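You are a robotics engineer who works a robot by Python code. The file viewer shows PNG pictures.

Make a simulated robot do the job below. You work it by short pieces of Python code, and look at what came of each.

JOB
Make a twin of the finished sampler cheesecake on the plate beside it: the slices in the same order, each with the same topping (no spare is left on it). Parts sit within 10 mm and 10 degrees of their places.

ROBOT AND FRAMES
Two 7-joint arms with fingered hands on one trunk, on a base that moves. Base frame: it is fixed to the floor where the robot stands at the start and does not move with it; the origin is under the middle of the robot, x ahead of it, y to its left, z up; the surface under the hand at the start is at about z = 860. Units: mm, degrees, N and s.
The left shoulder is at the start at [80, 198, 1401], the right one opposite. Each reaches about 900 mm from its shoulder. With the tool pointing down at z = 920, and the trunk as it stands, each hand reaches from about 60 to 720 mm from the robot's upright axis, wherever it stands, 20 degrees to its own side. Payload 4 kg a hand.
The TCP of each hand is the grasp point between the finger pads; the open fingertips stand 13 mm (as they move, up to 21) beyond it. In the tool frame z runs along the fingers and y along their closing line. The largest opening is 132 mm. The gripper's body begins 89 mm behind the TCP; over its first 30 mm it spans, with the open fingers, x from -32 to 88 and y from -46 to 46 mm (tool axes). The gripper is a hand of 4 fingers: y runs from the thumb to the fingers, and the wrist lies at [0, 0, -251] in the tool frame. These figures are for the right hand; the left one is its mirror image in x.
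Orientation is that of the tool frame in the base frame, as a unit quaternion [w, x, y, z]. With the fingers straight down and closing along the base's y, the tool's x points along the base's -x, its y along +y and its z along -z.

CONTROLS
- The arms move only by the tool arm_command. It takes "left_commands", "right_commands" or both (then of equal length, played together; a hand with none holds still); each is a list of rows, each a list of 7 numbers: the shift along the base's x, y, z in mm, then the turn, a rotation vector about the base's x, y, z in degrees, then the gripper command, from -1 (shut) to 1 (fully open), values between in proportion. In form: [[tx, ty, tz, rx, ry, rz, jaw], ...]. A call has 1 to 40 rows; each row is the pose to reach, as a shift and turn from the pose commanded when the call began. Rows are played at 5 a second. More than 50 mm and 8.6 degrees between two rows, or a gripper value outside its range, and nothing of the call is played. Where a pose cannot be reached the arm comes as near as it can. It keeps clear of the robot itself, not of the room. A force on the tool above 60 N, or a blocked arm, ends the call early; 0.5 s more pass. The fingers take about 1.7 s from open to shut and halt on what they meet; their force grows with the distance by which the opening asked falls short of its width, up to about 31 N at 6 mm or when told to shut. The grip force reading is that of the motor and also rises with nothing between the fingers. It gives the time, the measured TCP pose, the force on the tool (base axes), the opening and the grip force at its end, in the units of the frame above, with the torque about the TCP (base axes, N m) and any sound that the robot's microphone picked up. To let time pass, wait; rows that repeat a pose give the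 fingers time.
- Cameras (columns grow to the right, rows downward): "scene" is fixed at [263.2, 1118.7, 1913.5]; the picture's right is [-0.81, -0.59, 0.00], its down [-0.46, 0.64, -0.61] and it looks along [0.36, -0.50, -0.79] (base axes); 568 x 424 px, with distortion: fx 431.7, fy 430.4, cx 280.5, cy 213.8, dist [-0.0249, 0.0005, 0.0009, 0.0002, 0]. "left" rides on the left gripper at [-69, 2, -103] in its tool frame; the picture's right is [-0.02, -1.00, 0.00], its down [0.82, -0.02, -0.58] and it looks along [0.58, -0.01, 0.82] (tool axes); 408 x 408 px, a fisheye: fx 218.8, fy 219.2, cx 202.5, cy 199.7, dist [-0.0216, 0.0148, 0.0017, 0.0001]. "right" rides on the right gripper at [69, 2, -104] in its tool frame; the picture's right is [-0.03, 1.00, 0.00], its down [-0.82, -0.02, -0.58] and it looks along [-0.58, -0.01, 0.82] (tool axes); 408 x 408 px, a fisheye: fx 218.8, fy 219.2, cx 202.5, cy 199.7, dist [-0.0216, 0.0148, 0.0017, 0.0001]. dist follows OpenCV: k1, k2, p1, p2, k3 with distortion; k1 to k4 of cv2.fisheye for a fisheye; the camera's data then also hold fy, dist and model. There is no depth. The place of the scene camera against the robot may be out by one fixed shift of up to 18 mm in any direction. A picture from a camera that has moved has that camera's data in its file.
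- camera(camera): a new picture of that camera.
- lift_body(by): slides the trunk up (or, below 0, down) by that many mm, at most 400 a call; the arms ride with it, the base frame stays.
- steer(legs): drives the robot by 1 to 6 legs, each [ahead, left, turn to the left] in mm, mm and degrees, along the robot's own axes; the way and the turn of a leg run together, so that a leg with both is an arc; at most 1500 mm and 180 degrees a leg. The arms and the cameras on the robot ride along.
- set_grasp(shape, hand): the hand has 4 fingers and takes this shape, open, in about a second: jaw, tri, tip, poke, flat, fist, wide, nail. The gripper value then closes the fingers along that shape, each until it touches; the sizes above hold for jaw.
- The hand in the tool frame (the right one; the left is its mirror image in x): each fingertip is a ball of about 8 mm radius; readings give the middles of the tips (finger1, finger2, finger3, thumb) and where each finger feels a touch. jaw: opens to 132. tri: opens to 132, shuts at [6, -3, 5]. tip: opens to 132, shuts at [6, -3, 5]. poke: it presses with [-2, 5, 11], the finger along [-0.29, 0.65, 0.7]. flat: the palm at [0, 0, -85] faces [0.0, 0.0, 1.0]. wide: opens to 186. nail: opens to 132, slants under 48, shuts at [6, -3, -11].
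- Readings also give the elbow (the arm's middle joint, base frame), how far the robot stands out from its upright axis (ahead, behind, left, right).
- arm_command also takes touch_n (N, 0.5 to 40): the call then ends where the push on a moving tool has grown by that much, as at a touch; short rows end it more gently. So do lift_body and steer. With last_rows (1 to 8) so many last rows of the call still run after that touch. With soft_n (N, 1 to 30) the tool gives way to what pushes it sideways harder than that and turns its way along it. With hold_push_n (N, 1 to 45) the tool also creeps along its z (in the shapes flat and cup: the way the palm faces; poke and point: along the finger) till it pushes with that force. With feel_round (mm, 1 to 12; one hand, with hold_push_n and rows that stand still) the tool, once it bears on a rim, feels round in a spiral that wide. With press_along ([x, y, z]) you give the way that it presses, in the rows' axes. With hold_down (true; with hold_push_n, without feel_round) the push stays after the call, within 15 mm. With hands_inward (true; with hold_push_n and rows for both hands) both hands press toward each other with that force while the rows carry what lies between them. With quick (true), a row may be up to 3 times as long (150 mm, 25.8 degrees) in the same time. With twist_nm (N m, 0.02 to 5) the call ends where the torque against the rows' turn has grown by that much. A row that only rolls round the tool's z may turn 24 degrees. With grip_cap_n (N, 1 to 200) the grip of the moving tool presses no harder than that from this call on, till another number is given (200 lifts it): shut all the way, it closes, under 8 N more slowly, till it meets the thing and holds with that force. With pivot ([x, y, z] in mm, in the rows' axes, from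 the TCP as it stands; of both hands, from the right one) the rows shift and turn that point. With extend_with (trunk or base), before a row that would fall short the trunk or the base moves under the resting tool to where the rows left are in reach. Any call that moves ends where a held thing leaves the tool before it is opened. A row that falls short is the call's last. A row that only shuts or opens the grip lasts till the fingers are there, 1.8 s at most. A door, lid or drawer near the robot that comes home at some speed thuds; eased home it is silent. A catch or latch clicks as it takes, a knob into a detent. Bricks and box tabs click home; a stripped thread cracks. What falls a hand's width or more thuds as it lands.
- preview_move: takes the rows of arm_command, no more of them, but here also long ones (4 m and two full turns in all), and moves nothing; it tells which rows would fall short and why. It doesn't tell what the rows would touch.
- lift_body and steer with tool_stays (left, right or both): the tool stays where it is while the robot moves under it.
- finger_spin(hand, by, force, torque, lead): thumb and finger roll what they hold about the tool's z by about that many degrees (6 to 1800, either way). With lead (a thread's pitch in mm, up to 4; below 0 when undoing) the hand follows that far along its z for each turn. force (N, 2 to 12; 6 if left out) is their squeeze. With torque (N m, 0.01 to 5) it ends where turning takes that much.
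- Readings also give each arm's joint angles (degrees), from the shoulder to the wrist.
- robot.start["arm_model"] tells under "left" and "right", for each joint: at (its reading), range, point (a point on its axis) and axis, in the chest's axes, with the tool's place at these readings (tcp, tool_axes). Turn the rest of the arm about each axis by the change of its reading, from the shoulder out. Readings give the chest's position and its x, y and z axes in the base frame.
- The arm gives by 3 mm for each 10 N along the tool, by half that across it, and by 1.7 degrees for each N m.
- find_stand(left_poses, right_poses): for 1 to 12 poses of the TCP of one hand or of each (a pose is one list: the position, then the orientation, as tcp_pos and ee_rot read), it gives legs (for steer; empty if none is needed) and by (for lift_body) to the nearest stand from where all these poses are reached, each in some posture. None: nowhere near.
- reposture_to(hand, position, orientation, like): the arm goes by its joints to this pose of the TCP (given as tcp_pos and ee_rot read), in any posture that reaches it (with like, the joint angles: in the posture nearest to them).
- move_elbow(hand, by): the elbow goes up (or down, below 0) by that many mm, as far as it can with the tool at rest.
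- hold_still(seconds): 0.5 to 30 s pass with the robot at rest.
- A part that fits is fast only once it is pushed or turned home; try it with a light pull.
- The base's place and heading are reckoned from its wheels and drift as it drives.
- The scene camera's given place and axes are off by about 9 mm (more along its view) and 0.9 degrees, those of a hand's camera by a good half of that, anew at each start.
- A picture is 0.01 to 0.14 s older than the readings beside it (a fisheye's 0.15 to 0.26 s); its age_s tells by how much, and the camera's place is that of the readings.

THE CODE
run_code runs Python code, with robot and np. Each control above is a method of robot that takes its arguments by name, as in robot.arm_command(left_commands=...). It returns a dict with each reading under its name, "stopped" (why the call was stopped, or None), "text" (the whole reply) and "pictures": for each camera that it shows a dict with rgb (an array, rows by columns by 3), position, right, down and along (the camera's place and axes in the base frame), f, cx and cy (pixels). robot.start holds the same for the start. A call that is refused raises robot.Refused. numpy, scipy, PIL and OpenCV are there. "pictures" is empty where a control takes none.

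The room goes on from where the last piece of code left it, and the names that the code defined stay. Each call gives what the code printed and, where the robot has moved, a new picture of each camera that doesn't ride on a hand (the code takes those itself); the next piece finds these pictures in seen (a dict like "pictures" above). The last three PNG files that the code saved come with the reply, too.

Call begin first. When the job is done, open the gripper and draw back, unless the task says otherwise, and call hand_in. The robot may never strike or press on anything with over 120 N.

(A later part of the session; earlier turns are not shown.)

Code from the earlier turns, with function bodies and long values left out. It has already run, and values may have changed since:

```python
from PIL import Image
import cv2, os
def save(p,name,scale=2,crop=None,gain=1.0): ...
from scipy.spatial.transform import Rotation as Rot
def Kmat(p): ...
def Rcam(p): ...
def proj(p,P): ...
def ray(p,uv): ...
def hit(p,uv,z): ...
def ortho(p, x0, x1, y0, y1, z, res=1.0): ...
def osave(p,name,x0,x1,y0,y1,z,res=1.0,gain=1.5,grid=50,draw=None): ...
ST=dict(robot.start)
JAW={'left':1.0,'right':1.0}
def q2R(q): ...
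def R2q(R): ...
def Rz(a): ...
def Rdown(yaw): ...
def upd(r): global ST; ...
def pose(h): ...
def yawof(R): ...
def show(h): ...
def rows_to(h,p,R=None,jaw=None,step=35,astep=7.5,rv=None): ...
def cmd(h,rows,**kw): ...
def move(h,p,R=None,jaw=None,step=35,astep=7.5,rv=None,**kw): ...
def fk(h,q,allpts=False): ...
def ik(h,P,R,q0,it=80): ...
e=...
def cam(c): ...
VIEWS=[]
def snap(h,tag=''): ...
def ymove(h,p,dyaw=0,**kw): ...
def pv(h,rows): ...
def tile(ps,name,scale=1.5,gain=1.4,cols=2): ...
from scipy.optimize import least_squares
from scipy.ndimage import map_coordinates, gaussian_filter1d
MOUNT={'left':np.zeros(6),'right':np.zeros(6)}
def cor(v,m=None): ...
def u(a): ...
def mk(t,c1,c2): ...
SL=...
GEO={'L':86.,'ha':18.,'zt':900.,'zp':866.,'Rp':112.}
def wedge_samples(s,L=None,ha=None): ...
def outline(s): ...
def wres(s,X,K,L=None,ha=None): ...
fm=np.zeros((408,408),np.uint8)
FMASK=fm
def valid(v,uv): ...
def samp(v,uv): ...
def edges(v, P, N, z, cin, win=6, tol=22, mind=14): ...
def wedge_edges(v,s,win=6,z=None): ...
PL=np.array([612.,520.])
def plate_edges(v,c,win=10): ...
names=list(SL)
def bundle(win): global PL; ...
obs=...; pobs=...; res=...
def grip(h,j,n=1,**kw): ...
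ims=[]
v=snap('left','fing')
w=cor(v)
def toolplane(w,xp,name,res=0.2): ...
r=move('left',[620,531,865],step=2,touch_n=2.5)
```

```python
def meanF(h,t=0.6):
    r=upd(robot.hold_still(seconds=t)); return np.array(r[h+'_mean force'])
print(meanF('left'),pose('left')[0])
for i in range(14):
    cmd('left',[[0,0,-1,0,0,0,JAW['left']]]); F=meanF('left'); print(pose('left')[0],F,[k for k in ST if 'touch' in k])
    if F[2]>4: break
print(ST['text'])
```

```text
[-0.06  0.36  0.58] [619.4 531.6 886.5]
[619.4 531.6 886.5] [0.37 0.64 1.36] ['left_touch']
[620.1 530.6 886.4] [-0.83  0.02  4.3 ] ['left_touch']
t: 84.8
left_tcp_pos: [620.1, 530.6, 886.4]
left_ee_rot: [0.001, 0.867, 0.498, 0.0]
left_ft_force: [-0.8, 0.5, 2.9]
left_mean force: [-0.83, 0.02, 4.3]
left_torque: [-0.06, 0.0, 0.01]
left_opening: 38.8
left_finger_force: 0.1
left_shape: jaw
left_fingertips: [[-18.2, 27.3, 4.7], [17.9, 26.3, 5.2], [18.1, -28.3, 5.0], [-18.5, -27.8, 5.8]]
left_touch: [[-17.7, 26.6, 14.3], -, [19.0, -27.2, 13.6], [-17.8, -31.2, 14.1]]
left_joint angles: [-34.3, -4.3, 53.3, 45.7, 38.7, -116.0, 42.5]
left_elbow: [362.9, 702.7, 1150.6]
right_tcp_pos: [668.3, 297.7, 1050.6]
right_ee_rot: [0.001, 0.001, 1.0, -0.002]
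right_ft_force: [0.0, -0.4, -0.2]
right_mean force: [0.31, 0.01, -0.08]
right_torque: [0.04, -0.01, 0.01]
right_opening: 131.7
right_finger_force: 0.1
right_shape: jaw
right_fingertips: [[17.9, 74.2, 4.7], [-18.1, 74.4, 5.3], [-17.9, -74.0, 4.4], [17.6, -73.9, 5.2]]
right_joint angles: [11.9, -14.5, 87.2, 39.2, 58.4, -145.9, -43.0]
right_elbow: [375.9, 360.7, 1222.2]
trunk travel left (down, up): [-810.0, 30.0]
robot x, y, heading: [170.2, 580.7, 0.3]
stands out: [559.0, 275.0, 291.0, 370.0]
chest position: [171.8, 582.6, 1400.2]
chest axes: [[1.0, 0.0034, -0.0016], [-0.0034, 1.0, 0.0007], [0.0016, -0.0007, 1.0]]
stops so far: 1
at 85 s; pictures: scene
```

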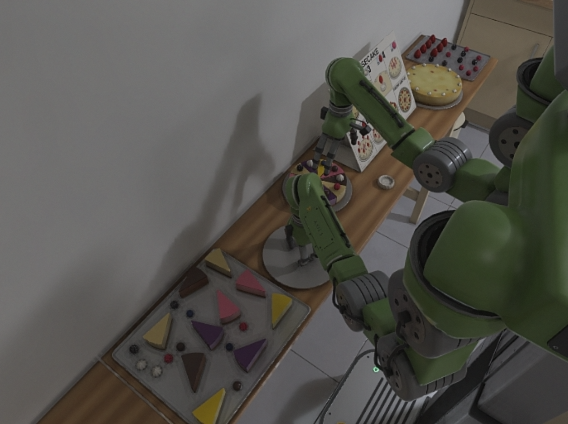

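```python
move('left',[620,600,1000],Rdown(-120),jaw=1)
def wedge_edges(v,s,win=6,z=None):
    z=z or GEO['zt']
    I=np.array([[*(s[:2]+r*u(s[2]+a)),z] for r in (25,32,39,46) for a in (-7,0,7)])
    uv=proj(v,I);ok=valid(v,uv)
    if ok.sum()<6 or np.linalg.norm(I[0]-v['position'])>340:return np.zeros((0,2)),np.zeros(0,int)
    cin=np.median(samp(v,uv[ok]),0)
    P,N,K=wedge_samples(s);e,i=edges(v,P,N,z,cin,win,tol=max(14,0.13*np.linalg.norm(cin)),mind=12)
    return e,K[i]
for h in MOUNT:
    R=Rcam(VIEWS[8 if h=='left' else 3]); 
MOUNT['left'][:3]+=Rcam(VIEWS[8])@np.array([0,0,7.7]); MOUNT['right']=np.zeros(6)
GEO['zt']+=7.7;GEO['zp']=872.5;GEO['zs']=GEO['zt']+3
SC=np.array([712.,289.]);SPL=np.array([712.,289.])
SS={k:np.array([*(SC+3*u(36*k)),36.*k]) for k in range(10)}
def bundle2(win):
    global PL,SPL
    obs=[];pobs=[]
    for vi,v in enumerate(VIEWS[:18]):
        w=cor(v)
        for n in names:
            e,K=wedge_edges(w,SL[n],win)
            if len(e)>8:obs.append((vi,n,e,K))
        if vi in(2,3,4,5):
            for n in SS:
                e,K=wedge_edges(w,SS[n],win,GEO['zs'])
                if len(e)>8:obs.append((vi,n,e,K))
        e=plate_edges(w,PL,win+4)
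        if len(e)>10:pobs.append((vi,e))
    keys=names+list(SS)
    x0=np.r_[MOUNT['left'],MOUNT['right'],[GEO[k] for k in ('L','ha','zt','zs','Rp')],PL,np.concatenate([SL[n] for n in names]+[SS[k] for k in SS])]
    def f(x,split=False):
        M={'left':x[:6],'right':x[6:12]};L,ha,zt,zs,Rp=x[12:17];c=x[17:19];S=dict(zip(keys,x[19:].reshape(-1,3)))
        W=[cor(v,M[v['hand']]) for v in VIEWS[:18]];res=[]
        for vi,n,e,K in obs:res.append(wres(S[n],hit(W[vi],e,zt if n in SL else zs),K,L,ha))
        for vi,e in pobs:res.append(np.linalg.norm(hit(W[vi],e,872.5)[:,:2]-c,axis=1)-Rp)
        if split:return res
        return np.r_[np.concatenate(res),x[:3]/2,x[3:6]/.3,x[6:9]/2,x[9:12]/.3,(x[19:]-x0[19:])/30]
    r=least_squares(f,x0,loss='soft_l1',f_scale=0.7,max_nfev=15);x=r.x
    MOUNT['left']=x[:6];MOUNT['right']=x[6:12]
    for k,val in zip(('L','ha','zt','zs','Rp'),x[12:17]):GEO[k]=float(val)
    PL=x[17:19]
    for n,s in zip(keys,x[19:].reshape(-1,3)):(SL if n in SL else SS)[n]=s
    res=f(x,True);print(len(obs),len(pobs),'med',np.median(np.abs(np.concatenate(res))).round(2),{k:round(v,1) for k,v in GEO.items()},PL.round(1),MOUNT['left'].round(2),MOUNT['right'].round(2))
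    return obs,pobs,res
for win in (7,5,4): obs,pobs,res=bundle2(win)
for n in names:print(n,SL[n].round(1))
for n in SS:print(n,SS[n].round(1))
for vi in range(18):
    rr=[r for o,r in zip(obs+pobs,res) if o[0]==vi]
    if rr:print(vi,len(np.concatenate(rr)),np.median(np.abs(np.concatenate(rr))).round(2),end=' | ')
SC=np.mean([s[:2] for s in SS.values()],0);print(SC)
circ=lambda c,r:np.array([c+r*u(a) for a in range(0,360,6)])
osave(cor(VIEWS[3]),'o1.png',580,850,160,430,GEO['zs'],0.3,1.6,draw=[outline(s) for s in SS.values()])
osave(cor(VIEWS[4]),'o2.png',480,850,160,660,872.5,0.5,1.6,draw=[circ(SC,110),circ(PL,110)])
```

```text
72 12 med 0.56 {'L': 86.2, 'ha': 17.9, 'zt': 902.3, 'zp': 872.5, 'Rp': 109.6, 'zs': 907.9} [620.7 530.8] [-2.91  1.86  1.26 -0.11  0.02 -0.39] [ 6.52 10.47 -4.93 -0.37  0.18  0.69]
78 13 med 0.55 {'L': 86.1, 'ha': 18.0, 'zt': 903.1, 'zp': 872.5, 'Rp': 109.8, 'zs': 911.9} [620.5 530.9] [-2.85  2.46  1.11 -0.21  0.03 -0.41] [ 9.36 10.51 -8.52 -0.13  0.75  0.3 ]
78 13 med 0.56 {'L': 86.2, 'ha': 17.9, 'zt': 903.4, 'zp': 872.5, 'Rp': 109.8, 'zs': 912.4} [620.5 530.9] [-2.87  2.7   1.05 -0.26  0.04 -0.43] [ 9.76  9.47 -9.41  0.05  0.87  0.24]
cream1 [781.7 878.9 102.8]
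brown1 [802.7 831.  -91.5]
cream2 [729.6 704.2 -10.5]
pink1 [728.7 762.3 154.1]
pink2 [6.172e+02 6.966e+02 2.000e-01]
purple1 [ 727.1  866.4 -177.6]
brown2 [607.2 989.2 -48. ]
purple2 [543.8 793.6  75.2]
yellow1 [552.  939.9  92.8]
yellow2 [553.7 760.3 -71.5]
0 [721.6 294.8  -1.3]
1 [721.3 297.1  34.9]
2 [720.4 298.4  69.4]
3 [717.3 297.9 106.8]
4 [717.2 298.1 144.4]
5 [714.7 295.5 180.2]
6 [722.5 296.7 215.8]
7 [717.4 291.1 252.1]
8 [719.3 292.3 285.1]
9 [714.4 287.2 324. ]
0 89 0.31 | 1 45 0.39 | 2 120 0.44 | 3 144 0.6 | 4 108 0.91 | 5 107 0.92 | 6 52 1.79 | 7 84 1.11 | 8 126 0.55 | 9 115 0.75 | 10 143 0.33 | 11 150 0.52 | 12 77 0.88 | 13 120 0.5 | 14 83 0.37 | 15 35 2.58 | 16 55 0.42 | 17 140 0.55 | [718.6139368  294.92855401]
at 86 s; pictures: scene, o1.png, o2.png
```

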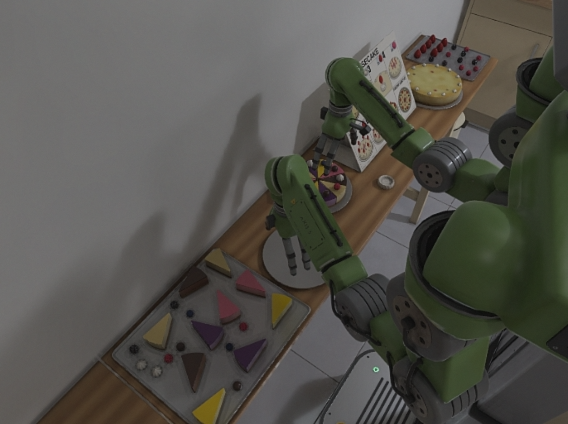

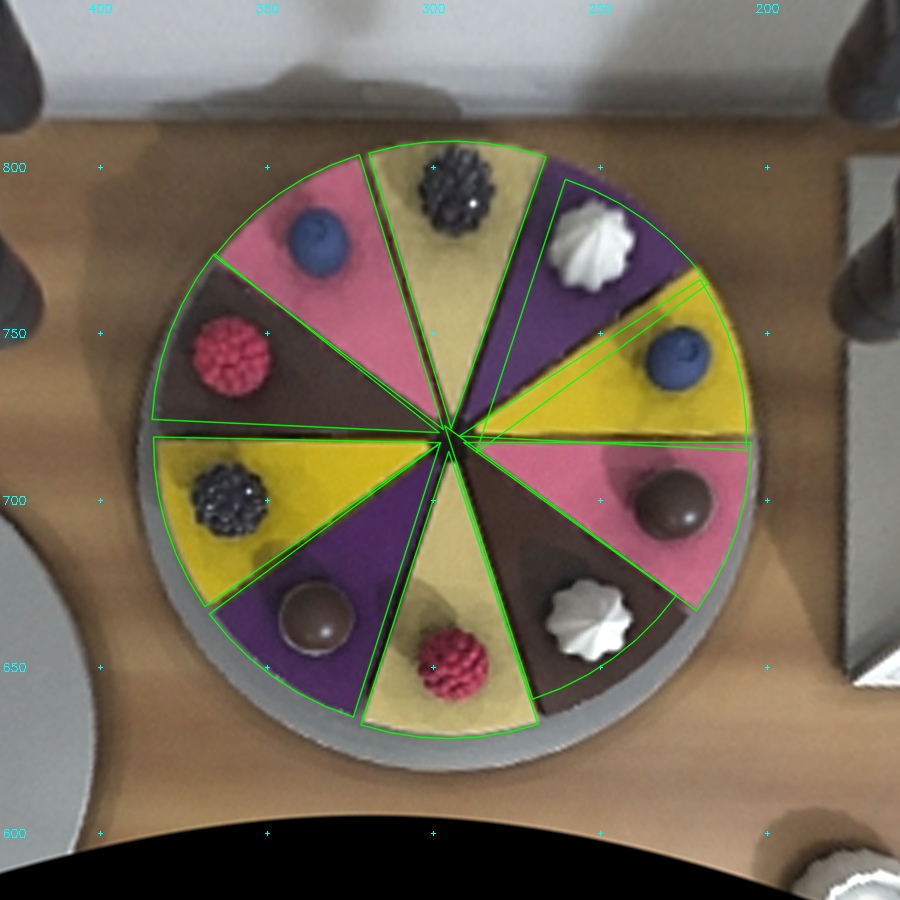

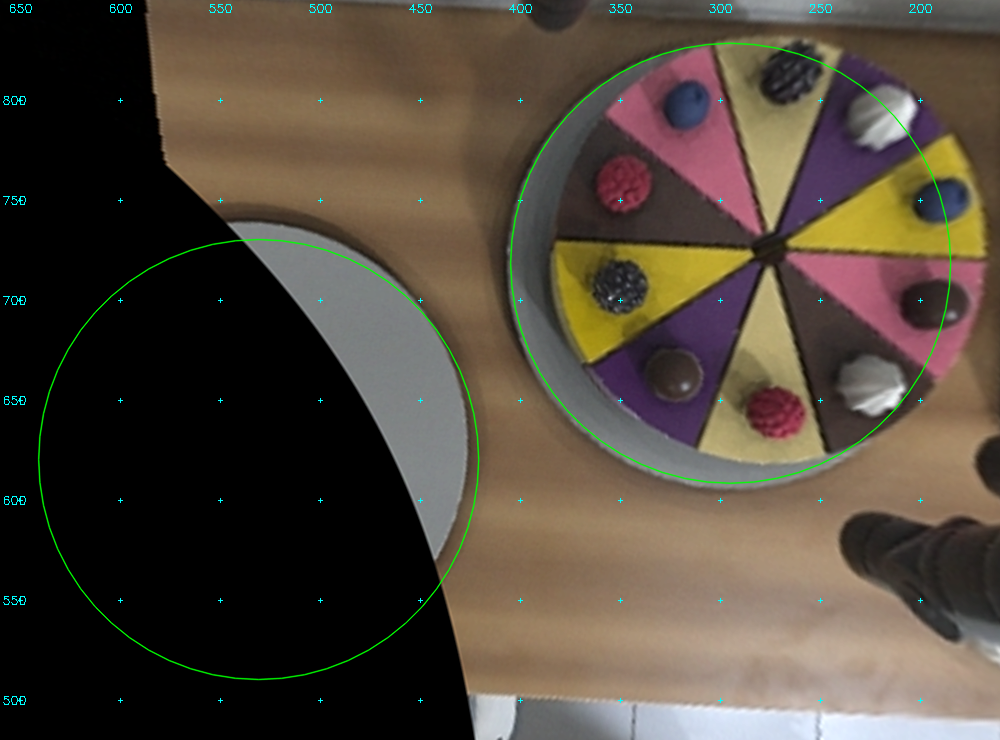

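```python
MOUNT['right']=np.array([2.,3.,0,0,0,0])
TP={'black1':(788,993),'black2':(792,855),'mer1':(750,1008),'mer2':(713,999),'rasp1':(712,964),'choc1':(712,925),'blue1':(748,850),'blue2':(616,857),'rasp2':(619,799),'choc2':(548,917)}
TP={k:np.array([*p,878.]) for k,p in TP.items()}
def blob(v,P,kind,rad=17):
    # silhouette of a topping against the grey tray
    uv0=proj(v,[P])[0]
    if not valid(v,np.array([uv0+d for d in ([0,0],[12,0],[-12,0],[0,12],[0,-12])])).all():return None
    d=P-v['position'];D=np.linalg.norm(d);d/=D
    if D>330:return None
    a=np.cross(d,[1,0,0]);a/=np.linalg.norm(a);b=np.cross(d,a)
    g=np.arange(-rad-4,rad+4.01,0.4);A,B=np.meshgrid(g,g)
    c=samp(v,proj(v,P+A.reshape(-1,1)*a+B.reshape(-1,1)*b)).reshape(*A.shape,3);rr=np.hypot(A,B)
    bg=np.median(c[(rr>rad)&(rr<rad+3)],0);s=c.sum(2)
    if kind=='mer':m=s>bg.sum()*1.03
    elif kind=='rasp':m=(c[...,0]-c[...,1])>25
    elif kind=='blue':m=((c[...,2]-c[...,0])>12)&(s<bg.sum()*.8)
    else:m=s<bg.sum()*0.6
    m=(m&(rr<rad)).astype(np.uint8);n,lab,st,ce=cv2.connectedComponentsWithStats(m)
    if n<2:return None
    k=1+np.argmax(st[1:,4]);pts=np.argwhere(lab==k)[:,::-1].astype(np.int32);h=cv2.convexHull(pts);M=cv2.moments(h)
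    if M['m00']<500:return None
    x,y=g[0]+0.4*M['m10']/M['m00'],g[0]+0.4*M['m01']/M['m00']
    q=P+x*a+y*b-v['position']
    return v['position'],q/np.linalg.norm(q),2*0.4*np.sqrt(M['m00']/np.pi)
def tri(rs):
    w=np.ones(len(rs))
    for it in range(6):
        A=np.zeros((3,3));b=np.zeros(3)
        for (o,d,_),wi in zip(rs,w):
            M=np.eye(3)-np.outer(d,d);A+=wi*M;b+=wi*M@o
        P=np.linalg.solve(A,b);e=np.array([np.linalg.norm(np.cross(P-o,d)) for o,d,_ in rs]);w=1/(1+e**2)
    return P,e
LV=[cor(v) for v in VIEWS[:18] if v['hand']=='left']
for k in TP:
    for it in range(3):
        rs=[r for r in (blob(v,TP[k],k[:-1]) for v in LV) if r]
        if len(rs)>=2: TP[k],e=tri(rs)
    print(k,TP[k].round(1),e.round(1),[round(r[2],1) for r in rs])
ims=[osave(cor(VIEWS[i]),None,480,870,610,700,873,0.4,1.7,grid=20) for i in (11,13,14,15,16,17)]
Image.fromarray(np.hstack(ims)).save('o1.png')
ims=[osave(cor(VIEWS[i]),None,800,880,600,1080,863,0.4,1.7,grid=20) for i in (9,10,11,12,15)]
Image.fromarray(np.vstack(ims)).save('o2.png')
```

```text
black1 [800.1 997.2 868.5] [3.6 0.3 0.1] [np.float64(22.7)]
black2 [798.8 852.2 875.6] [1.5 0.8 0.8 4.9 1.8] [np.float64(21.9), np.float64(21.6), np.float64(22.1), np.float64(21.8), np.float64(22.4)]
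mer1 [ 753.4 1012.5  877.3] [0.6 0.5 0.9] [np.float64(18.8), np.float64(28.1), np.float64(16.9)]
mer2 [ 714.3 1002.6  873.3] [2.3 1.9 0.2] [np.float64(20.2), np.float64(19.3), np.float64(20.3)]
rasp1 [711.9 964.  877.3] [1.1 3.6 1.  0.7 0.3] [np.float64(16.8), np.float64(16.2), np.float64(17.7), np.float64(14.4), np.float64(13.6)]
choc1 [711.  925.6 867.2] [1.1 1.8 0.5 1.2 0.3] [np.float64(21.1), np.float64(20.9), np.float64(20.9), np.float64(21.0), np.float64(20.9)]
blue1 [750.7 846.7 874.8] [1.3 0.8 0.1 0.5 3.2 1.5 0. ] [np.float64(14.6), np.float64(14.9), np.float64(14.8), np.float64(14.8), np.float64(15.3), np.float64(13.7), np.float64(15.1)]
blue2 [612.  855.9 874.3] [0.7 1.4 0.5 0.4 4.1 0.7] [np.float64(12.0), np.float64(12.2), np.float64(11.7), np.float64(12.9), np.float64(13.0), np.float64(11.1)]
rasp2 [616.5 796.  877.4] [1.5 1.7 0.8 0.6 3.4 0.1 0.5] [np.float64(14.2), np.float64(16.1), np.float64(15.3), np.float64(17.3), np.float64(16.7), np.float64(18.4), np.float64(17.7)]
choc2 [537.  917.4 861.3] [2.3 3.1 0.2] [np.float64(22.2), np.float64(21.0), np.float64(24.5)]
at 86 s; pictures: o1.png, o2.png
```

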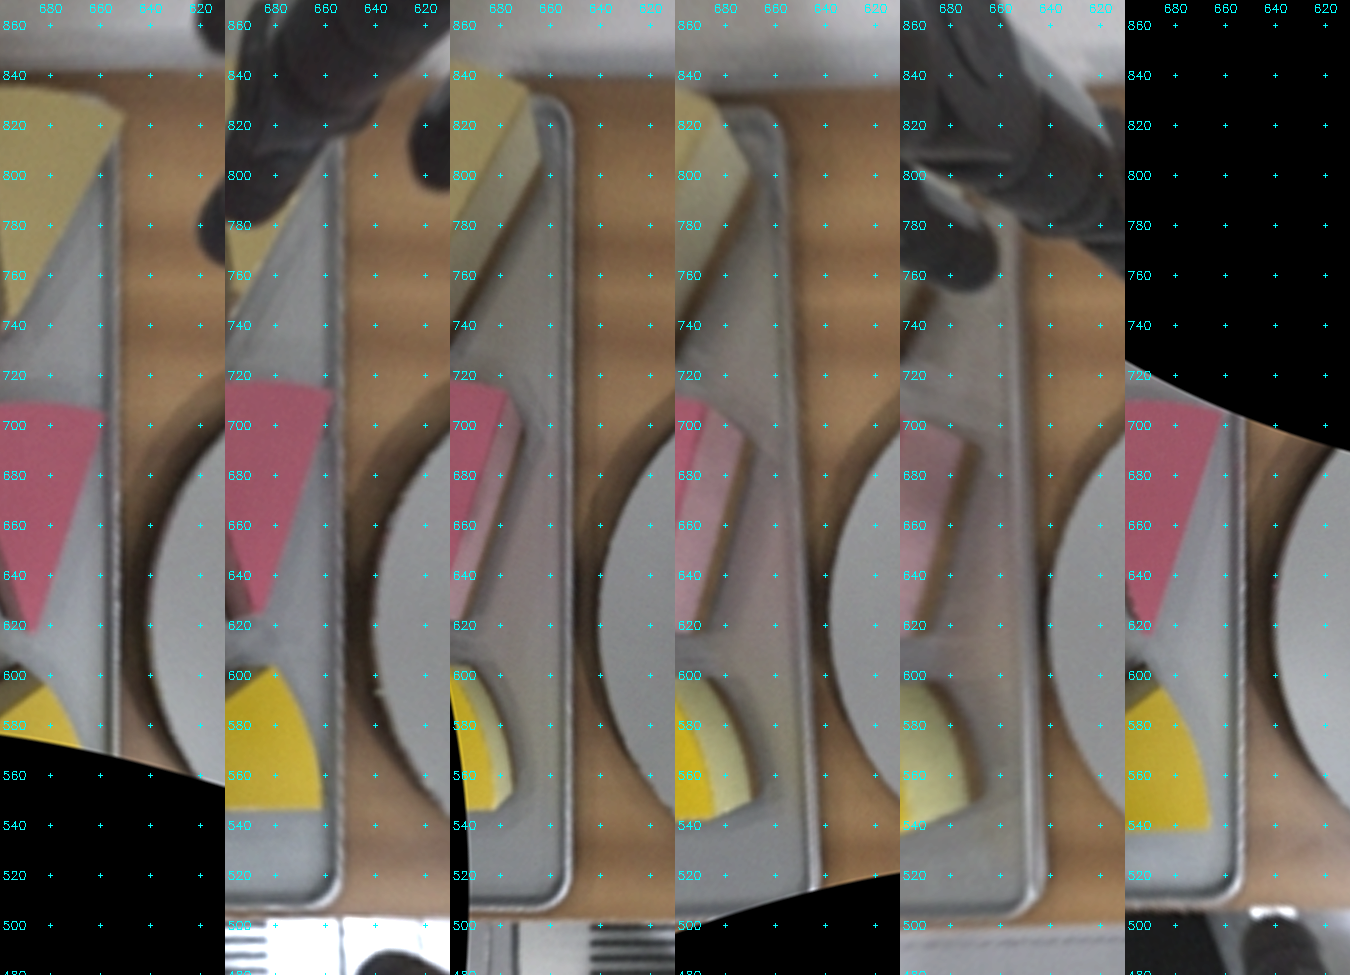

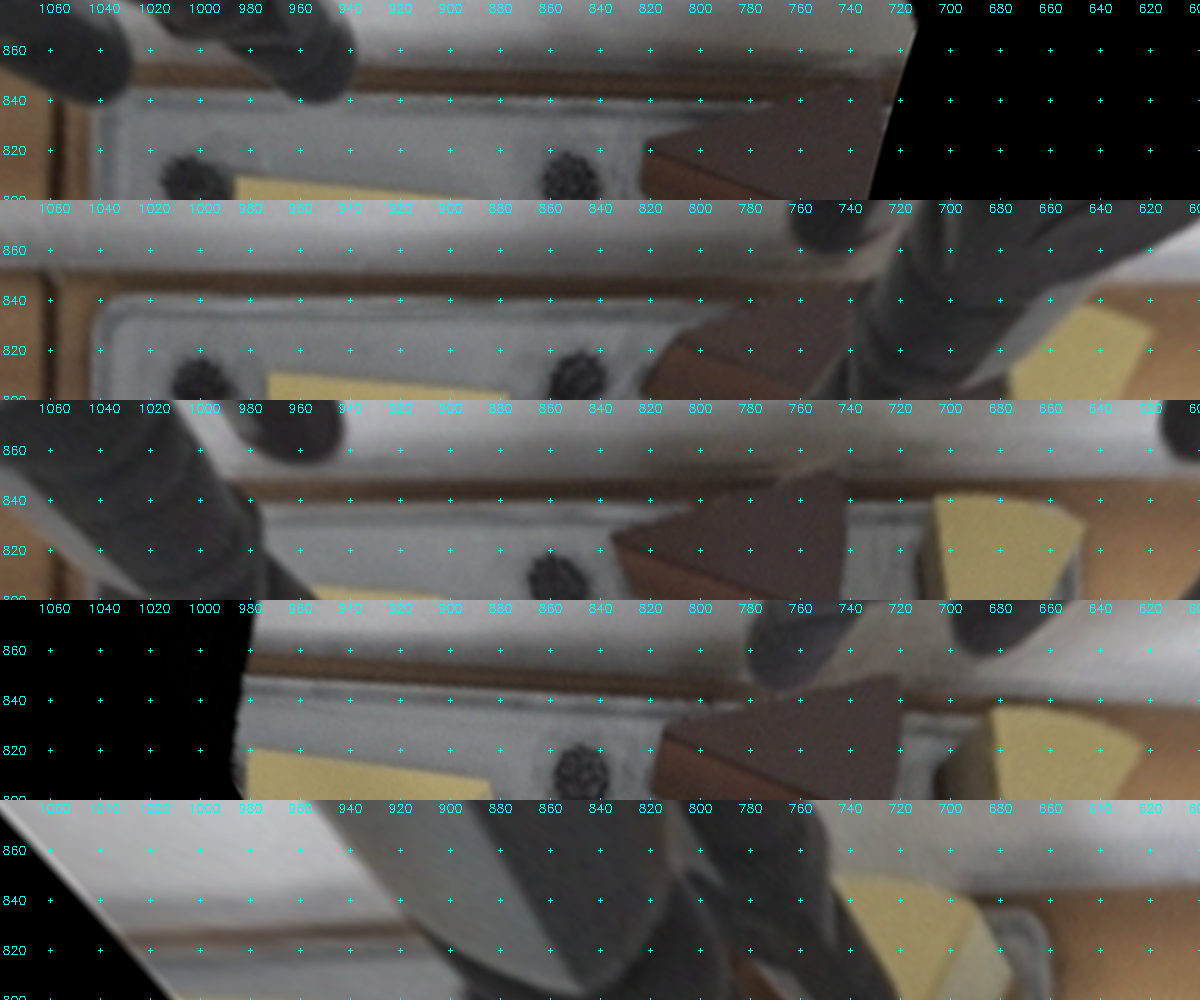

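```python
def snap(h,tag='',wait=0.6):
    if wait: upd(robot.hold_still(seconds=wait))
    p=dict(cam(h)); p['tcp'],p['Rt']=pose(h); p['hand']=h; p['tag']=tag; p['tips']=ST[h+'_fingertips']; ALL.append(p); return p
ALL=[]
def uyaw(h):
    # unwrapped yaw from joint 7
    q=ST[h+'_joint angles'];y=yawof(pose(h)[1])
    est=q[0]+q[6]-138 if h=='left' else -q[0]-q[6]-28
    return y+360*np.round((est-y)/360)
def go(h,p,yaw,jaw=None,tilt=None,step=30,astep=7.5,**kw):
    # rows to position p and unwrapped yaw; tilt is a rotation in the tool frame
    p0,Rc=pose(h);y0=uyaw(h);T0=Rot.from_matrix(Rdown(y0).T@Rc).as_rotvec()
    T1=np.zeros(3) if tilt is None else Rot.from_matrix(tilt).as_rotvec()
    d=np.array(p,float)-p0
    n=int(max(1,np.ceil(np.linalg.norm(d)/step),np.ceil(np.hypot(yaw-y0,np.degrees(np.linalg.norm(T1-T0)))/astep)))
    if abs(yaw-y0)>170 or n>40:
        go(h,p0+d/2,(y0+yaw)/2,jaw,Rot.from_rotvec((T0+T1)/2).as_matrix(),step,astep,**kw)
        if ST['stopped']: return ST
        return go(h,p,yaw,jaw,tilt,step,astep,**kw)
    j=JAW[h] if jaw is None else jaw;rows=[]
    for i in range(1,n+1):
        t=i/n;R=Rdown(y0+(yaw-y0)*t)@Rot.from_rotvec(T0+(T1-T0)*t).as_matrix()
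        rows.append([*map(float,d*t),*map(float,Rot.from_matrix(R@Rc.T).as_rotvec(degrees=True)),float(j)])
    r=cmd(h,rows,**kw)
    for ln in r['text'].split('\n'):
        if 'out of reach' in ln: print(ln)
    return r
NV=[]
for p,y in [([640,580,1000],-90),([660,560,1000],-180),([620,560,1000],-270),([620,730,1000],-270),([720,760,1000],-180),([740,930,1000],-180),([680,940,1000],-90),([660,920,1000],0),([590,900,1000],0),([620,760,1000],-30)]:
    go('left',p,y); NV.append(snap('left')); show('left')
for p,y in [([740,300,1010],0),([700,340,1010],-60),([680,400,1010],-100),([660,500,1020],0),([690,340,1020],60)]:
    go('right',p,y); NV.append(snap('right')); show('right')
go('right',[670,300,1050],0)
VIEWS_OLD=VIEWS
```

```text
left p [ 638.6  579.6 1000.7] yaw -90.4 z [-0.003 -0.006 -1.   ] F [0.5, 0.1, -0.3] open 132.0 gf 0.2 q [-27.2, -12.4, 79.9, 38.2, 49.9, -133.8, 76.3] elb [369.8, 722.2, 1202.9]
left p [ 660.3  559.3 1000.8] yaw 180.0 z [ 0.004  0.    -1.   ] F [0.6, 0.5, 0.3] open 132.0 gf 0.0 q [-28.5, -0.3, 63.3, 47.8, 56.5, -143.4, -5.1] elb [394.0, 702.6, 1180.3]
left p [619.9 560.  998.7] yaw 90.3 z [-0.003  0.003 -1.   ] F [-0.8, 0.3, -0.1] open 132.0 gf 0.1 q [-31.0, -7.1, 60.7, 59.7, 61.5, -149.8, -87.5] elb [367.7, 710.1, 1163.5]
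left p [ 619.7  729.6 1000. ] yaw 89.8 z [-0.003 -0.006 -1.   ] F [-0.1, -0.1, 1.1] open 132.0 gf 0.1 q [-7.8, -22.9, 67.7, 69.1, 62.8, -150.8, -110.1] elb [328.8, 766.3, 1158.1]
left p [718.9 761.2 999.7] yaw 179.9 z [-0.008  0.008 -1.   ] F [-0.7, 0.3, 0.3] open 132.0 gf 0.1 q [-2.8, -1.2, 68.5, 37.1, 48.2, -132.3, -39.1] elb [412.4, 772.2, 1209.6]
left p [739.8 927.9 999.8] yaw 179.9 z [ 0.006 -0.006 -1.   ] F [-0.6, 0.3, 0.2] open 132.0 gf 0.0 q [16.8, 11.8, 57.3, 34.7, 47.4, -130.0, -59.8] elb [442.9, 838.4, 1215.6]
left p [ 680.8  942.1 1001.7] yaw -89.8 z [ 0.003  0.    -1.   ] F [-1.1, -0.4, 0.2] open 132.0 gf 0.1 q [20.4, -6.7, 82.3, 25.2, 44.2, -125.3, 23.6] elb [392.6, 834.8, 1233.0]
left p [ 659.9  919.5 1000.5] yaw 0.2 z [ 0.004 -0.002 -1.   ] F [0.2, 0.0, 0.1] open 132.0 gf 0.0 q [18.5, -16.0, 92.3, 26.2, 46.1, -128.2, 117.3] elb [368.1, 821.1, 1219.4]
left p [589.8 899.5 999.4] yaw 0.0 z [-0.006  0.002 -1.   ] F [0.3, -0.3, -0.2] open 132.0 gf 0.0 q [18.9, -37.6, 96.4, 48.9, 52.3, -138.0, 123.5] elb [304.6, 800.2, 1194.3]
left p [622.2 761.3 999.1] yaw -30.1 z [-0.001 -0.004 -1.   ] F [-0.2, 0.1, -1.1] open 132.0 gf 0.1 q [-3.1, -33.8, 94.5, 48.2, 54.0, -139.7, 116.6] elb [318.5, 774.6, 1187.1]
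right p [ 738.6  299.2 1012.1] yaw -0.1 z [ 0.002 -0.004 -1.   ] F [-0.3, -0.6, -0.8] open 131.7 gf 0.0 q [10.2, 7.0, 68.1, 33.5, 53.2, -139.1, -46.6] elb [438.9, 353.1, 1201.8]
right p [ 701.6  340.9 1008.1] yaw -60.0 z [ 0.004  0.007 -1.   ] F [0.2, -1.3, -0.3] open 131.7 gf 0.0 q [6.1, -8.7, 88.4, 25.5, 49.2, -132.6, 12.9] elb [397.2, 368.8, 1215.4]
right p [ 679.1  400.  1010.8] yaw -99.7 z [-0.    -0.003 -1.   ] F [-0.2, 0.1, -0.4] open 131.7 gf 0.0 q [-1.9, -17.1, 96.5, 25.4, 48.2, -132.2, 60.2] elb [373.4, 390.8, 1219.8]
right p [ 660.5  501.2 1020.3] yaw -0.2 z [ 0.  0. -1.] F [0.5, 0.7, -0.4] open 131.7 gf 0.0 q [-15.6, -15.7, 87.9, 38.6, 56.6, -143.6, -17.4] elb [372.6, 423.6, 1197.8]
right p [ 687.8  338.1 1020.1] yaw 60.0 z [-0.004 -0.    -1.   ] F [-0.1, 0.1, 0.3] open 131.7 gf 0.0 q [6.3, -8.7, 77.1, 44.0, 59.8, -147.6, -96.3] elb [392.4, 369.2, 1188.8]
at 131 s; pictures: scene
```

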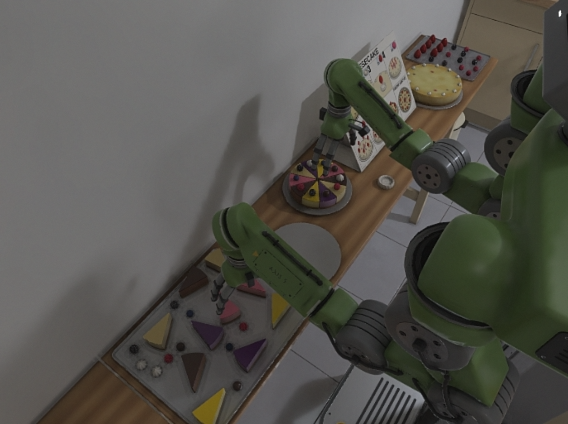

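```python
SC=np.array([717.,293.]);GEO['zs']=909
SS={k:np.array([*(SC+3*u(36*k)),36.*k]) for k in range(10)}
def bundle3(win,VV):
    global PL
    obs=[];pobs=[]
    for vi,v in enumerate(VV):
        w=cor(v)
        for n in names:
            e,K=wedge_edges(w,SL[n],win)
            if len(e)>8:obs.append((vi,n,e,K))
        if v['hand']=='right':
            for n in SS:
                e,K=wedge_edges(w,SS[n],win,GEO['zs'])
                if len(e)>8:obs.append((vi,n,e,K))
        e=plate_edges(w,PL,win+4)
        if len(e)>10:pobs.append((vi,e))
    keys=names+list(SS)
    x0=np.r_[MOUNT['left'],MOUNT['right'],[GEO[k] for k in ('L','ha','zt','zs','Rp')],PL,np.concatenate([SL[n] for n in names]+[SS[k] for k in SS])]
    def f(x,split=False):
        M={'left':x[:6],'right':x[6:12]};L,ha,zt,zs,Rp=x[12:17];c=x[17:19];S=dict(zip(keys,x[19:].reshape(-1,3)))
        W=[cor(v,M[v['hand']]) for v in VV];res=[]
        for vi,n,e,K in obs:res.append(wres(S[n],hit(W[vi],e,zt if n in SL else zs),K,L,ha))
        for vi,e in pobs:res.append(np.linalg.norm(hit(W[vi],e,872.5)[:,:2]-c,axis=1)-Rp)
        if split:return res
        return np.r_[np.concatenate(res),x[:3]/2,x[3:6]/.3,x[6:9]/2,x[9:12]/.3,(x[19:]-x0[19:])/30]
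    r=least_squares(f,x0,loss='soft_l1',f_scale=0.5,max_nfev=15);x=r.x
    MOUNT['left']=x[:6];MOUNT['right']=x[6:12]
    for k,val in zip(('L','ha','zt','zs','Rp'),x[12:17]):GEO[k]=float(val)
    PL=x[17:19]
    for n,s in zip(keys,x[19:].reshape(-1,3)):(SL if n in SL else SS)[n]=s
    res=f(x,True);print(len(obs),len(pobs),'med',np.median(np.abs(np.concatenate(res))).round(2),{k:round(v,1) for k,v in GEO.items()},PL.round(1),MOUNT['left'].round(2),MOUNT['right'].round(2))
    return obs,pobs,res
VV=NV+[VIEWS[0],VIEWS[1]]
for win in (7,5,4): obs,pobs,res=bundle3(win,VV)
for n in names:print(n,SL[n].round(1))
for n in SS:print(n,SS[n].round(1))
for vi in range(len(VV)):
    rr=[r for o,r in zip(obs+pobs,res) if o[0]==vi]
    if rr:print(vi,len(np.concatenate(rr)),np.median(np.abs(np.concatenate(rr))).round(2),end=' | ')
SC=np.median([s[:2]-3*u(s[2]) for s in SS.values()],0);print(SC)
LV=[cor(v) for v in VV if v['hand']=='left']
for k in TP:
    TP[k][2]=876
    for it in range(3):
        rs=[r for r in (blob(v,TP[k],k[:-1]) for v in LV) if r]
        if len(rs)>=2: TP[k],e=tri(rs)
    print(k,TP[k].round(1),e.round(1),np.round([r[2] for r in rs],1))
osave(cor(NV[10]),'o1.png',580,850,160,430,GEO['zs'],0.3,1.6,draw=[outline(s) for s in SS.values()])
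osave(cor(NV[12]),'o2.png',480,850,160,660,872.5,0.5,1.6,draw=[circ(SC,110),circ(PL,110)])
```

```text
79 12 med 0.41 {'L': 85.7, 'ha': 18.0, 'zt': 904.3, 'zp': 872.5, 'Rp': 110.0, 'zs': 912.5} [619.8 530.7] [-2.95  1.29  0.32 -0.04  0.15 -0.76] [ 3.65  8.2  -7.93  0.08  0.03 -0.07]
85 12 med 0.41 {'L': 85.9, 'ha': 18.0, 'zt': 904.3, 'zp': 872.5, 'Rp': 110.0, 'zs': 911.6} [620.  530.7] [-2.91  1.47  0.44 -0.08  0.14 -0.74] [ 3.82  7.86 -8.26  0.18  0.11 -0.15]
84 12 med 0.42 {'L': 85.9, 'ha': 18.0, 'zt': 904.3, 'zp': 872.5, 'Rp': 110.0, 'zs': 911.6} [620.  530.7] [-3.02  1.38  0.39 -0.07  0.12 -0.75] [ 3.88  7.76 -8.28  0.2   0.13 -0.15]
cream1 [781.5 878.7 102.7]
brown1 [802.5 831.3 -92.7]
cream2 [727.8 704.4 -10.4]
pink1 [729.2 762.6 154.6]
pink2 [ 6.174e+02  6.972e+02 -1.000e-01]
purple1 [ 727.   867.7 -175.8]
brown2 [607.9 987.8 -47.9]
purple2 [544.6 793.6  75.4]
yellow1 [552.8 939.8  92.1]
yellow2 [553.8 760.3 -71.6]
0 [ 7.219e+02  2.943e+02 -1.000e-01]
1 [721.6 296.9  35.6]
2 [720.7 296.9  71. ]
3 [717.9 298.1 107.7]
4 [716.3 297.4 144.1]
5 [714.8 294.7 179.7]
6 [716.5 293.5 215.1]
7 [717.4 291.1 251.6]
8 [720.  291.2 287.4]
9 [719.4 291.2 324. ]
0 70 0.47 | 1 71 0.36 | 2 53 0.48 | 3 133 0.39 | 4 155 0.62 | 5 140 0.33 | 6 97 0.62 | 7 107 0.93 | 8 120 0.35 | 9 149 0.42 | 10 148 0.36 | 11 129 0.5 | 12 116 0.31 | 13 99 0.33 | 14 157 0.27 | 15 89 0.29 | 16 45 0.52 | [718.83801062 294.47699975]
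black1 [800.1 997.2 876. ] [2.3 3.1 0.2] [22.6]
black2 [799.7 852.9 875.6] [0.8 1.1 0.5 0.6 0.6] [22.5 21.7 21.9 22.6 22.5]
mer1 [ 751.5 1006.8  888.8] [0.9 1.9 0.7] [18.9 26.7 17.7]
mer2 [713.  999.5 882.6] [0.  1.1 0.1 0.8] [18.4 17.5 17.7 17.7]
rasp1 [711.9 962.1 880.5] [0.6 0.1 1.3 0.3 0.2] [14.5 17.7 18.  18.  17.6]
choc1 [710.6 924.3 874.6] [0.2 0.6 0.5 0.2] [20.9 20.6 20.6 21.5]
blue1 [750.3 846.6 877.4] [0.5 0.8 0.5 1.3 0.4 0.8] [14.2 13.5 14.7 15.5 14.9 14.4]
blue2 [612.5 855.8 876.3] [0.6 1.  0.6 0.8 0. ] [12.6 11.6 11.3 10.8 11.9]
rasp2 [617.  796.1 880. ] [0.9 0.3 0.9 0.7 1.5 0.5] [18.3 17.8 14.8 13.5 16.5 14.1]
choc2 [540.2 918.3 869.1] [0.6 1.9 0.5 0.5 1.6] [20.6 20.  20.7 19.4 21.3]
at 131 s; pictures: o1.png, o2.png
```

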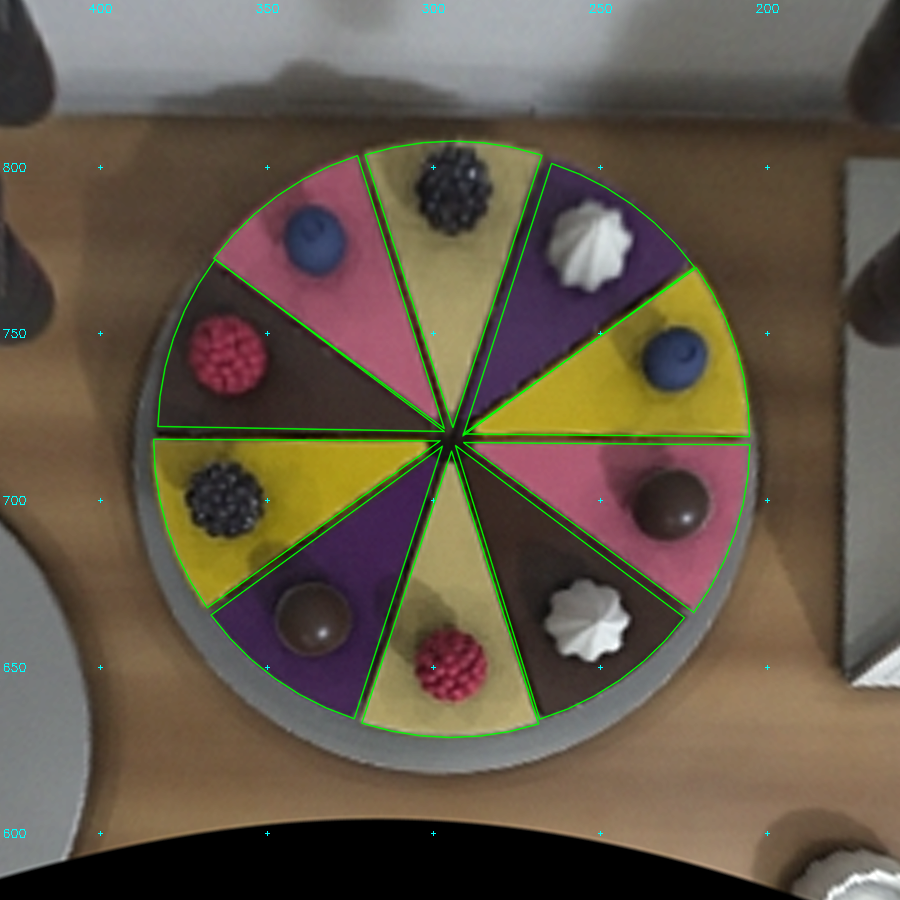

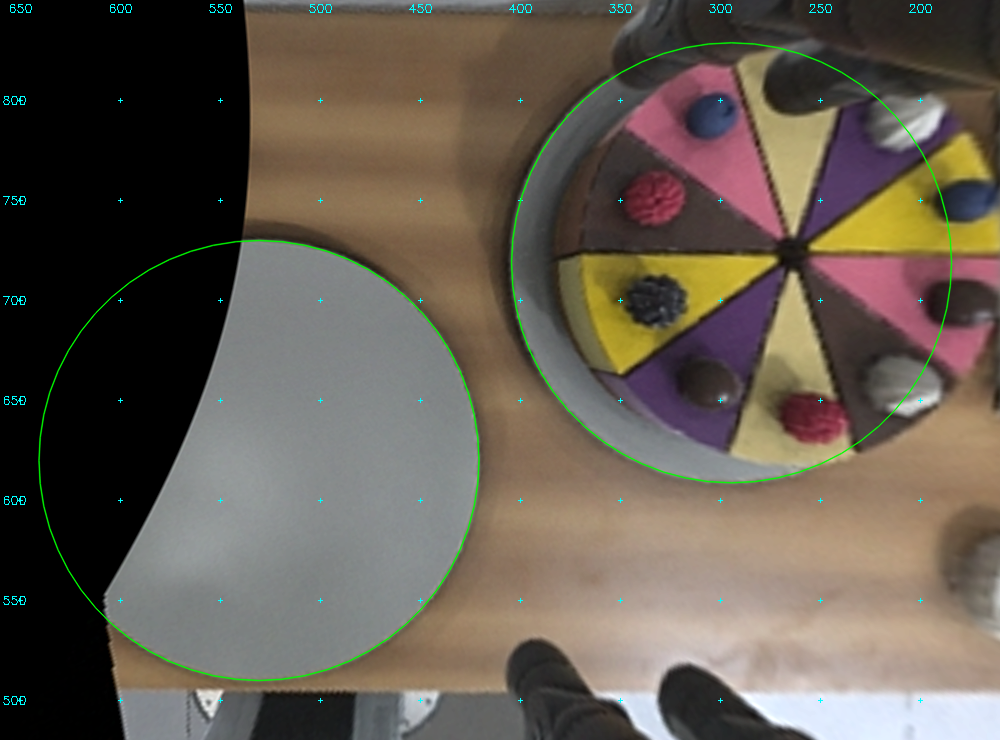

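```python
EST={}
def rawpose(h): return np.array(ST[h+'_tcp_pos'],float),q2R(ST[h+'_ee_rot'])
for h in ('left','right'): EST[h]=rawpose(h)
def pose(h): return EST[h][0].copy(),EST[h][1].copy()
def fuse(h,p,R,a=0.35):
    pm,Rm=rawpose(h)
    dr=Rot.from_matrix(Rm@R.T).as_rotvec()
    if np.linalg.norm(pm-p)>5 or np.linalg.norm(dr)>0.03: a=1
    EST[h]=(p+a*(pm-p),Rot.from_rotvec(a*dr).as_matrix()@R)
def cmd(h,rows,**kw):
    p,R=pose(h)
    r=upd(robot.arm_command(**{h+'_commands':rows},**kw)); JAW[h]=rows[-1][6]
    if r['stopped']: EST[h]=rawpose(h)
    else: fuse(h,p+np.array(rows[-1][:3]),Rot.from_rotvec(rows[-1][3:6],degrees=True).as_matrix()@R)
    if 'sound' in r['text'] or 'heard' in r['text']: print([l for l in r['text'].split('\n') if 'sound' in l or 'heard' in l])
    return r
def jo(w): return w/66.-1
def fmask(v):
    # mask of the fingers from their tip readings
    m=np.zeros((408,408),np.uint8);w=cor(v)
    for t in v['tips']:
        s=np.sign(t[1]);g=abs(t[1])
        ch=np.array([[t[0],t[1],5],[t[0],s*(0.8*g+17),-13],[t[0],s*(0.42*g+37),-45],[t[0],s*34,-85]])
        for a,b in zip(ch[:-1],ch[1:]):
            for f in np.linspace(0,1,8):
                P=(a+(b-a)*f)@v['Rt'].T+v['tcp'];D=np.linalg.norm(P-w['position'])
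                uv=proj(w,[P])[0];cv2.circle(m,tuple(int(x) for x in uv),int(219*13/D),1,-1)
    m[335 if v['hand']=='left' else 295:]=1
    return m
_snap=snap
def snap(h,tag='',wait=0.6):
    v=_snap(h,tag,wait); v['mask']=fmask(v); return v
def fitw(views,s,z,wins=(7,4,3),verbose=True):
    s=np.array(s,float)
    for win in wins:
        X=[];K=[]
        for v in views:
            w=cor(v);e,k=wedge_edges(w,s,win,z)
            if len(e):X.append(hit(w,e,z));K.append(k)
        if not X: print('no edges');return s
        X=np.vstack(X);K=np.concatenate(K);s0=s.copy()
        r=least_squares(lambda x:np.r_[wres(x,X,K),(x-s0)/15],s,loss='soft_l1',f_scale=0.5);s=r.x
    if verbose:print('fit',s.round(1),'n',[int((K==k).sum()) for k in(1,-1,0)],'med %.2f'%np.median(np.abs(r.fun[:-3])))
    return s
def wdist(s,P):
    c=outline(s).astype(np.float32);return np.array([-cv2.pointPolygonTest(c,(float(p[0]),float(p[1])),True) for p in np.reshape(P,(-1,2))])
def foot(s,g=33,a=57):
    return np.array([s[:2]+x*u(s[2])+y*u(s[2]+90) for x in(a,a+36) for y in(g,g+5,g+10,-g,-g-5,-g-10)])
def clear(n,g=33):
    F=foot(SL[n],g);o={m:wdist(SL[m],F).min()-9 for m in SL if m!=n}
    o.update({m:np.linalg.norm(F-TP[m][:2],axis=1).min()-9-12 for m in TP})
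    return [(k,round(float(v),1)) for k,v in sorted(o.items(),key=lambda x:x[1])[:3]]
for n in SL: print(n,clear(n))
s=SL['pink2'];go('left',[*(s[:2]+75*u(s[2])),950],-180,jaw=jo(50));v=snap('left')
s2=fitw([v],s,GEO['zt']);print(s)
im=v['rgb'].copy();im[v['mask']>0]//=2
osave(cor(v),'o1.png',560,800,600,800,GEO['zt'],0.3,1.6,draw=[outline(s2)]+[circ(p,8) for p in foot(s2)[::3]])
Image.fromarray(cv2.resize(np.clip(im*1.6,0,255).astype(np.uint8),None,fx=2,fy=2)).save('a.png')
```

```text
cream1 [('rasp1', -13.4), ('choc1', -4.6), ('black1', -2.3)]
brown1 [('cream2', 18.8), ('pink1', 21.9), ('blue1', 49.5)]
cream2 [('brown1', 0.7), ('pink1', 58.7), ('pink2', 69.5)]
pink1 [('purple1', -8.5), ('rasp2', 6.3), ('pink2', 26.7)]
pink2 [('pink1', 15.8), ('cream2', 22.0), ('brown1', 53.6)]
purple1 [('pink1', -5.2), ('brown2', 4.2), ('rasp2', 8.9)]
brown2 [('purple1', -3.6), ('rasp1', -3.5), ('choc1', 2.1)]
purple2 [('blue2', -3.7), ('choc2', 5.6), ('purple1', 22.6)]
yellow1 [('brown2', 8.6), ('choc2', 59.5), ('mer2', 98.3)]
yellow2 [('pink2', -0.0), ('pink1', 53.4), ('rasp2', 55.5)]
fit [617.3 696.4   0. ] n [10, 8, 5] med 0.17
[ 6.17414439e+02  6.97212621e+02 -1.13622867e-01]
at 136 s; pictures: scene, o1.png, a.png
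```

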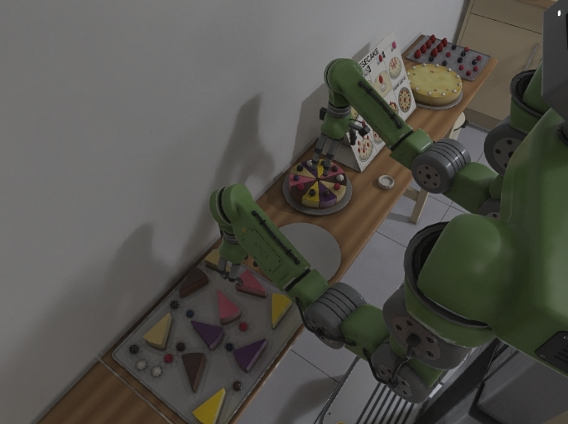

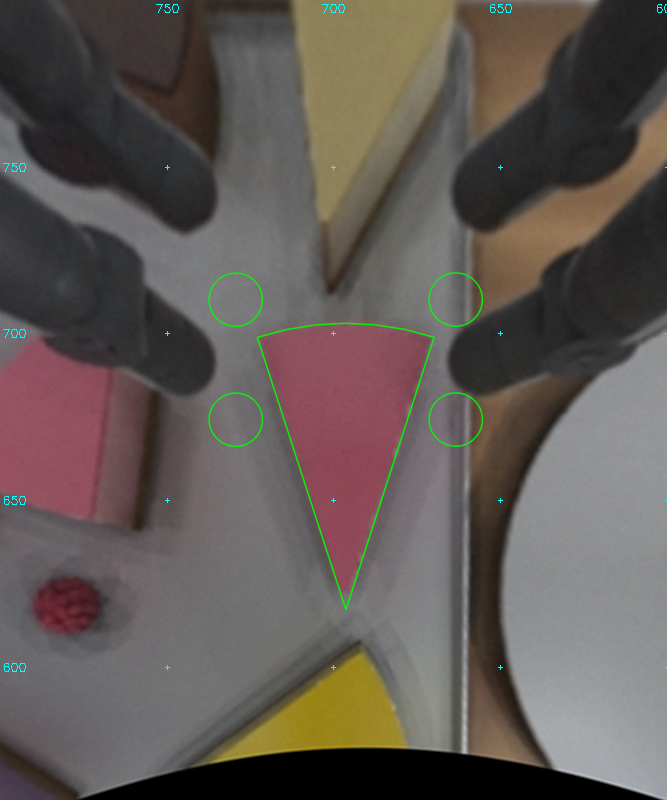

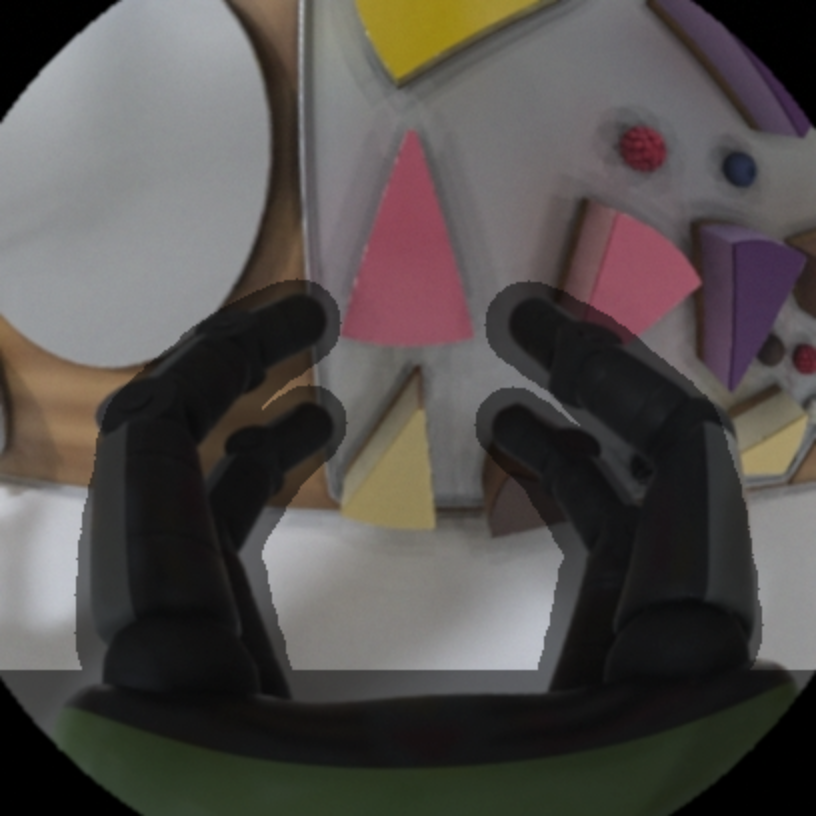

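```python
def hand(h='left'):
    print(' tips',ST[h+'_fingertips'],'open',ST[h+'_opening'],'gf',ST[h+'_finger_force'],'F',ST[h+'_ft_force'],[l for l in ST['text'].split('\n') if l.startswith(h+'_touch')])
s=(s+s2)/2
go('left',[*(s[:2]+75*u(s[2])),GEO['zt']-8],-180,step=8,touch_n=4);show('left');hand()
a=snap('left')
grip('left',-1,grip_cap_n=6);hand()
grip('left',-1,3);hand();print(ST['left_mean force'])
b=snap('left')
tile([a,b],'t.png',scale=1.8,gain=1.7)
```

```text
left p [691.8 696.9 896.5] yaw -180.0 z [-0.002  0.001 -1.   ] F [0.1, -0.5, -0.7] open 49.9 gf 0.1 q [-10.9, 0.4, 43.5, 59.5, 47.3, -130.4, -31.9] elb [389.8, 755.8, 1111.4]
 tips [[-17.8, 32.7, 6.1], [17.9, 32.7, 4.6], [18.0, -33.4, 4.7], [-17.9, -33.0, 4.6]] open 49.9 gf 0.1 F [0.1, -0.5, -0.7] []
 tips [[-17.9, 25.6, 5.9], [18.5, 18.6, 4.5], [17.7, -18.0, 5.1], [-17.7, -25.0, 6.1]] open 29.1 gf 0.1 F [1.3, -0.3, 0.7] ['left_touch: [-, [10.8, 18.3, 5.6], [10.5, -15.9, 4.6], -]']
 tips [[-18.0, 24.4, 5.4], [18.3, 6.9, 5.4], [18.4, -5.1, 4.7], [-17.0, -24.0, 5.7]] open 21.1 gf 4.3 F [0.6, -0.9, -0.4] ['left_touch: [[-18.1, 20.0, 4.9], -, -, [-15.7, -18.2, 5.3]]']
[0.24, -0.34, 0.31]
at 143 s; pictures: scene, t.png
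```

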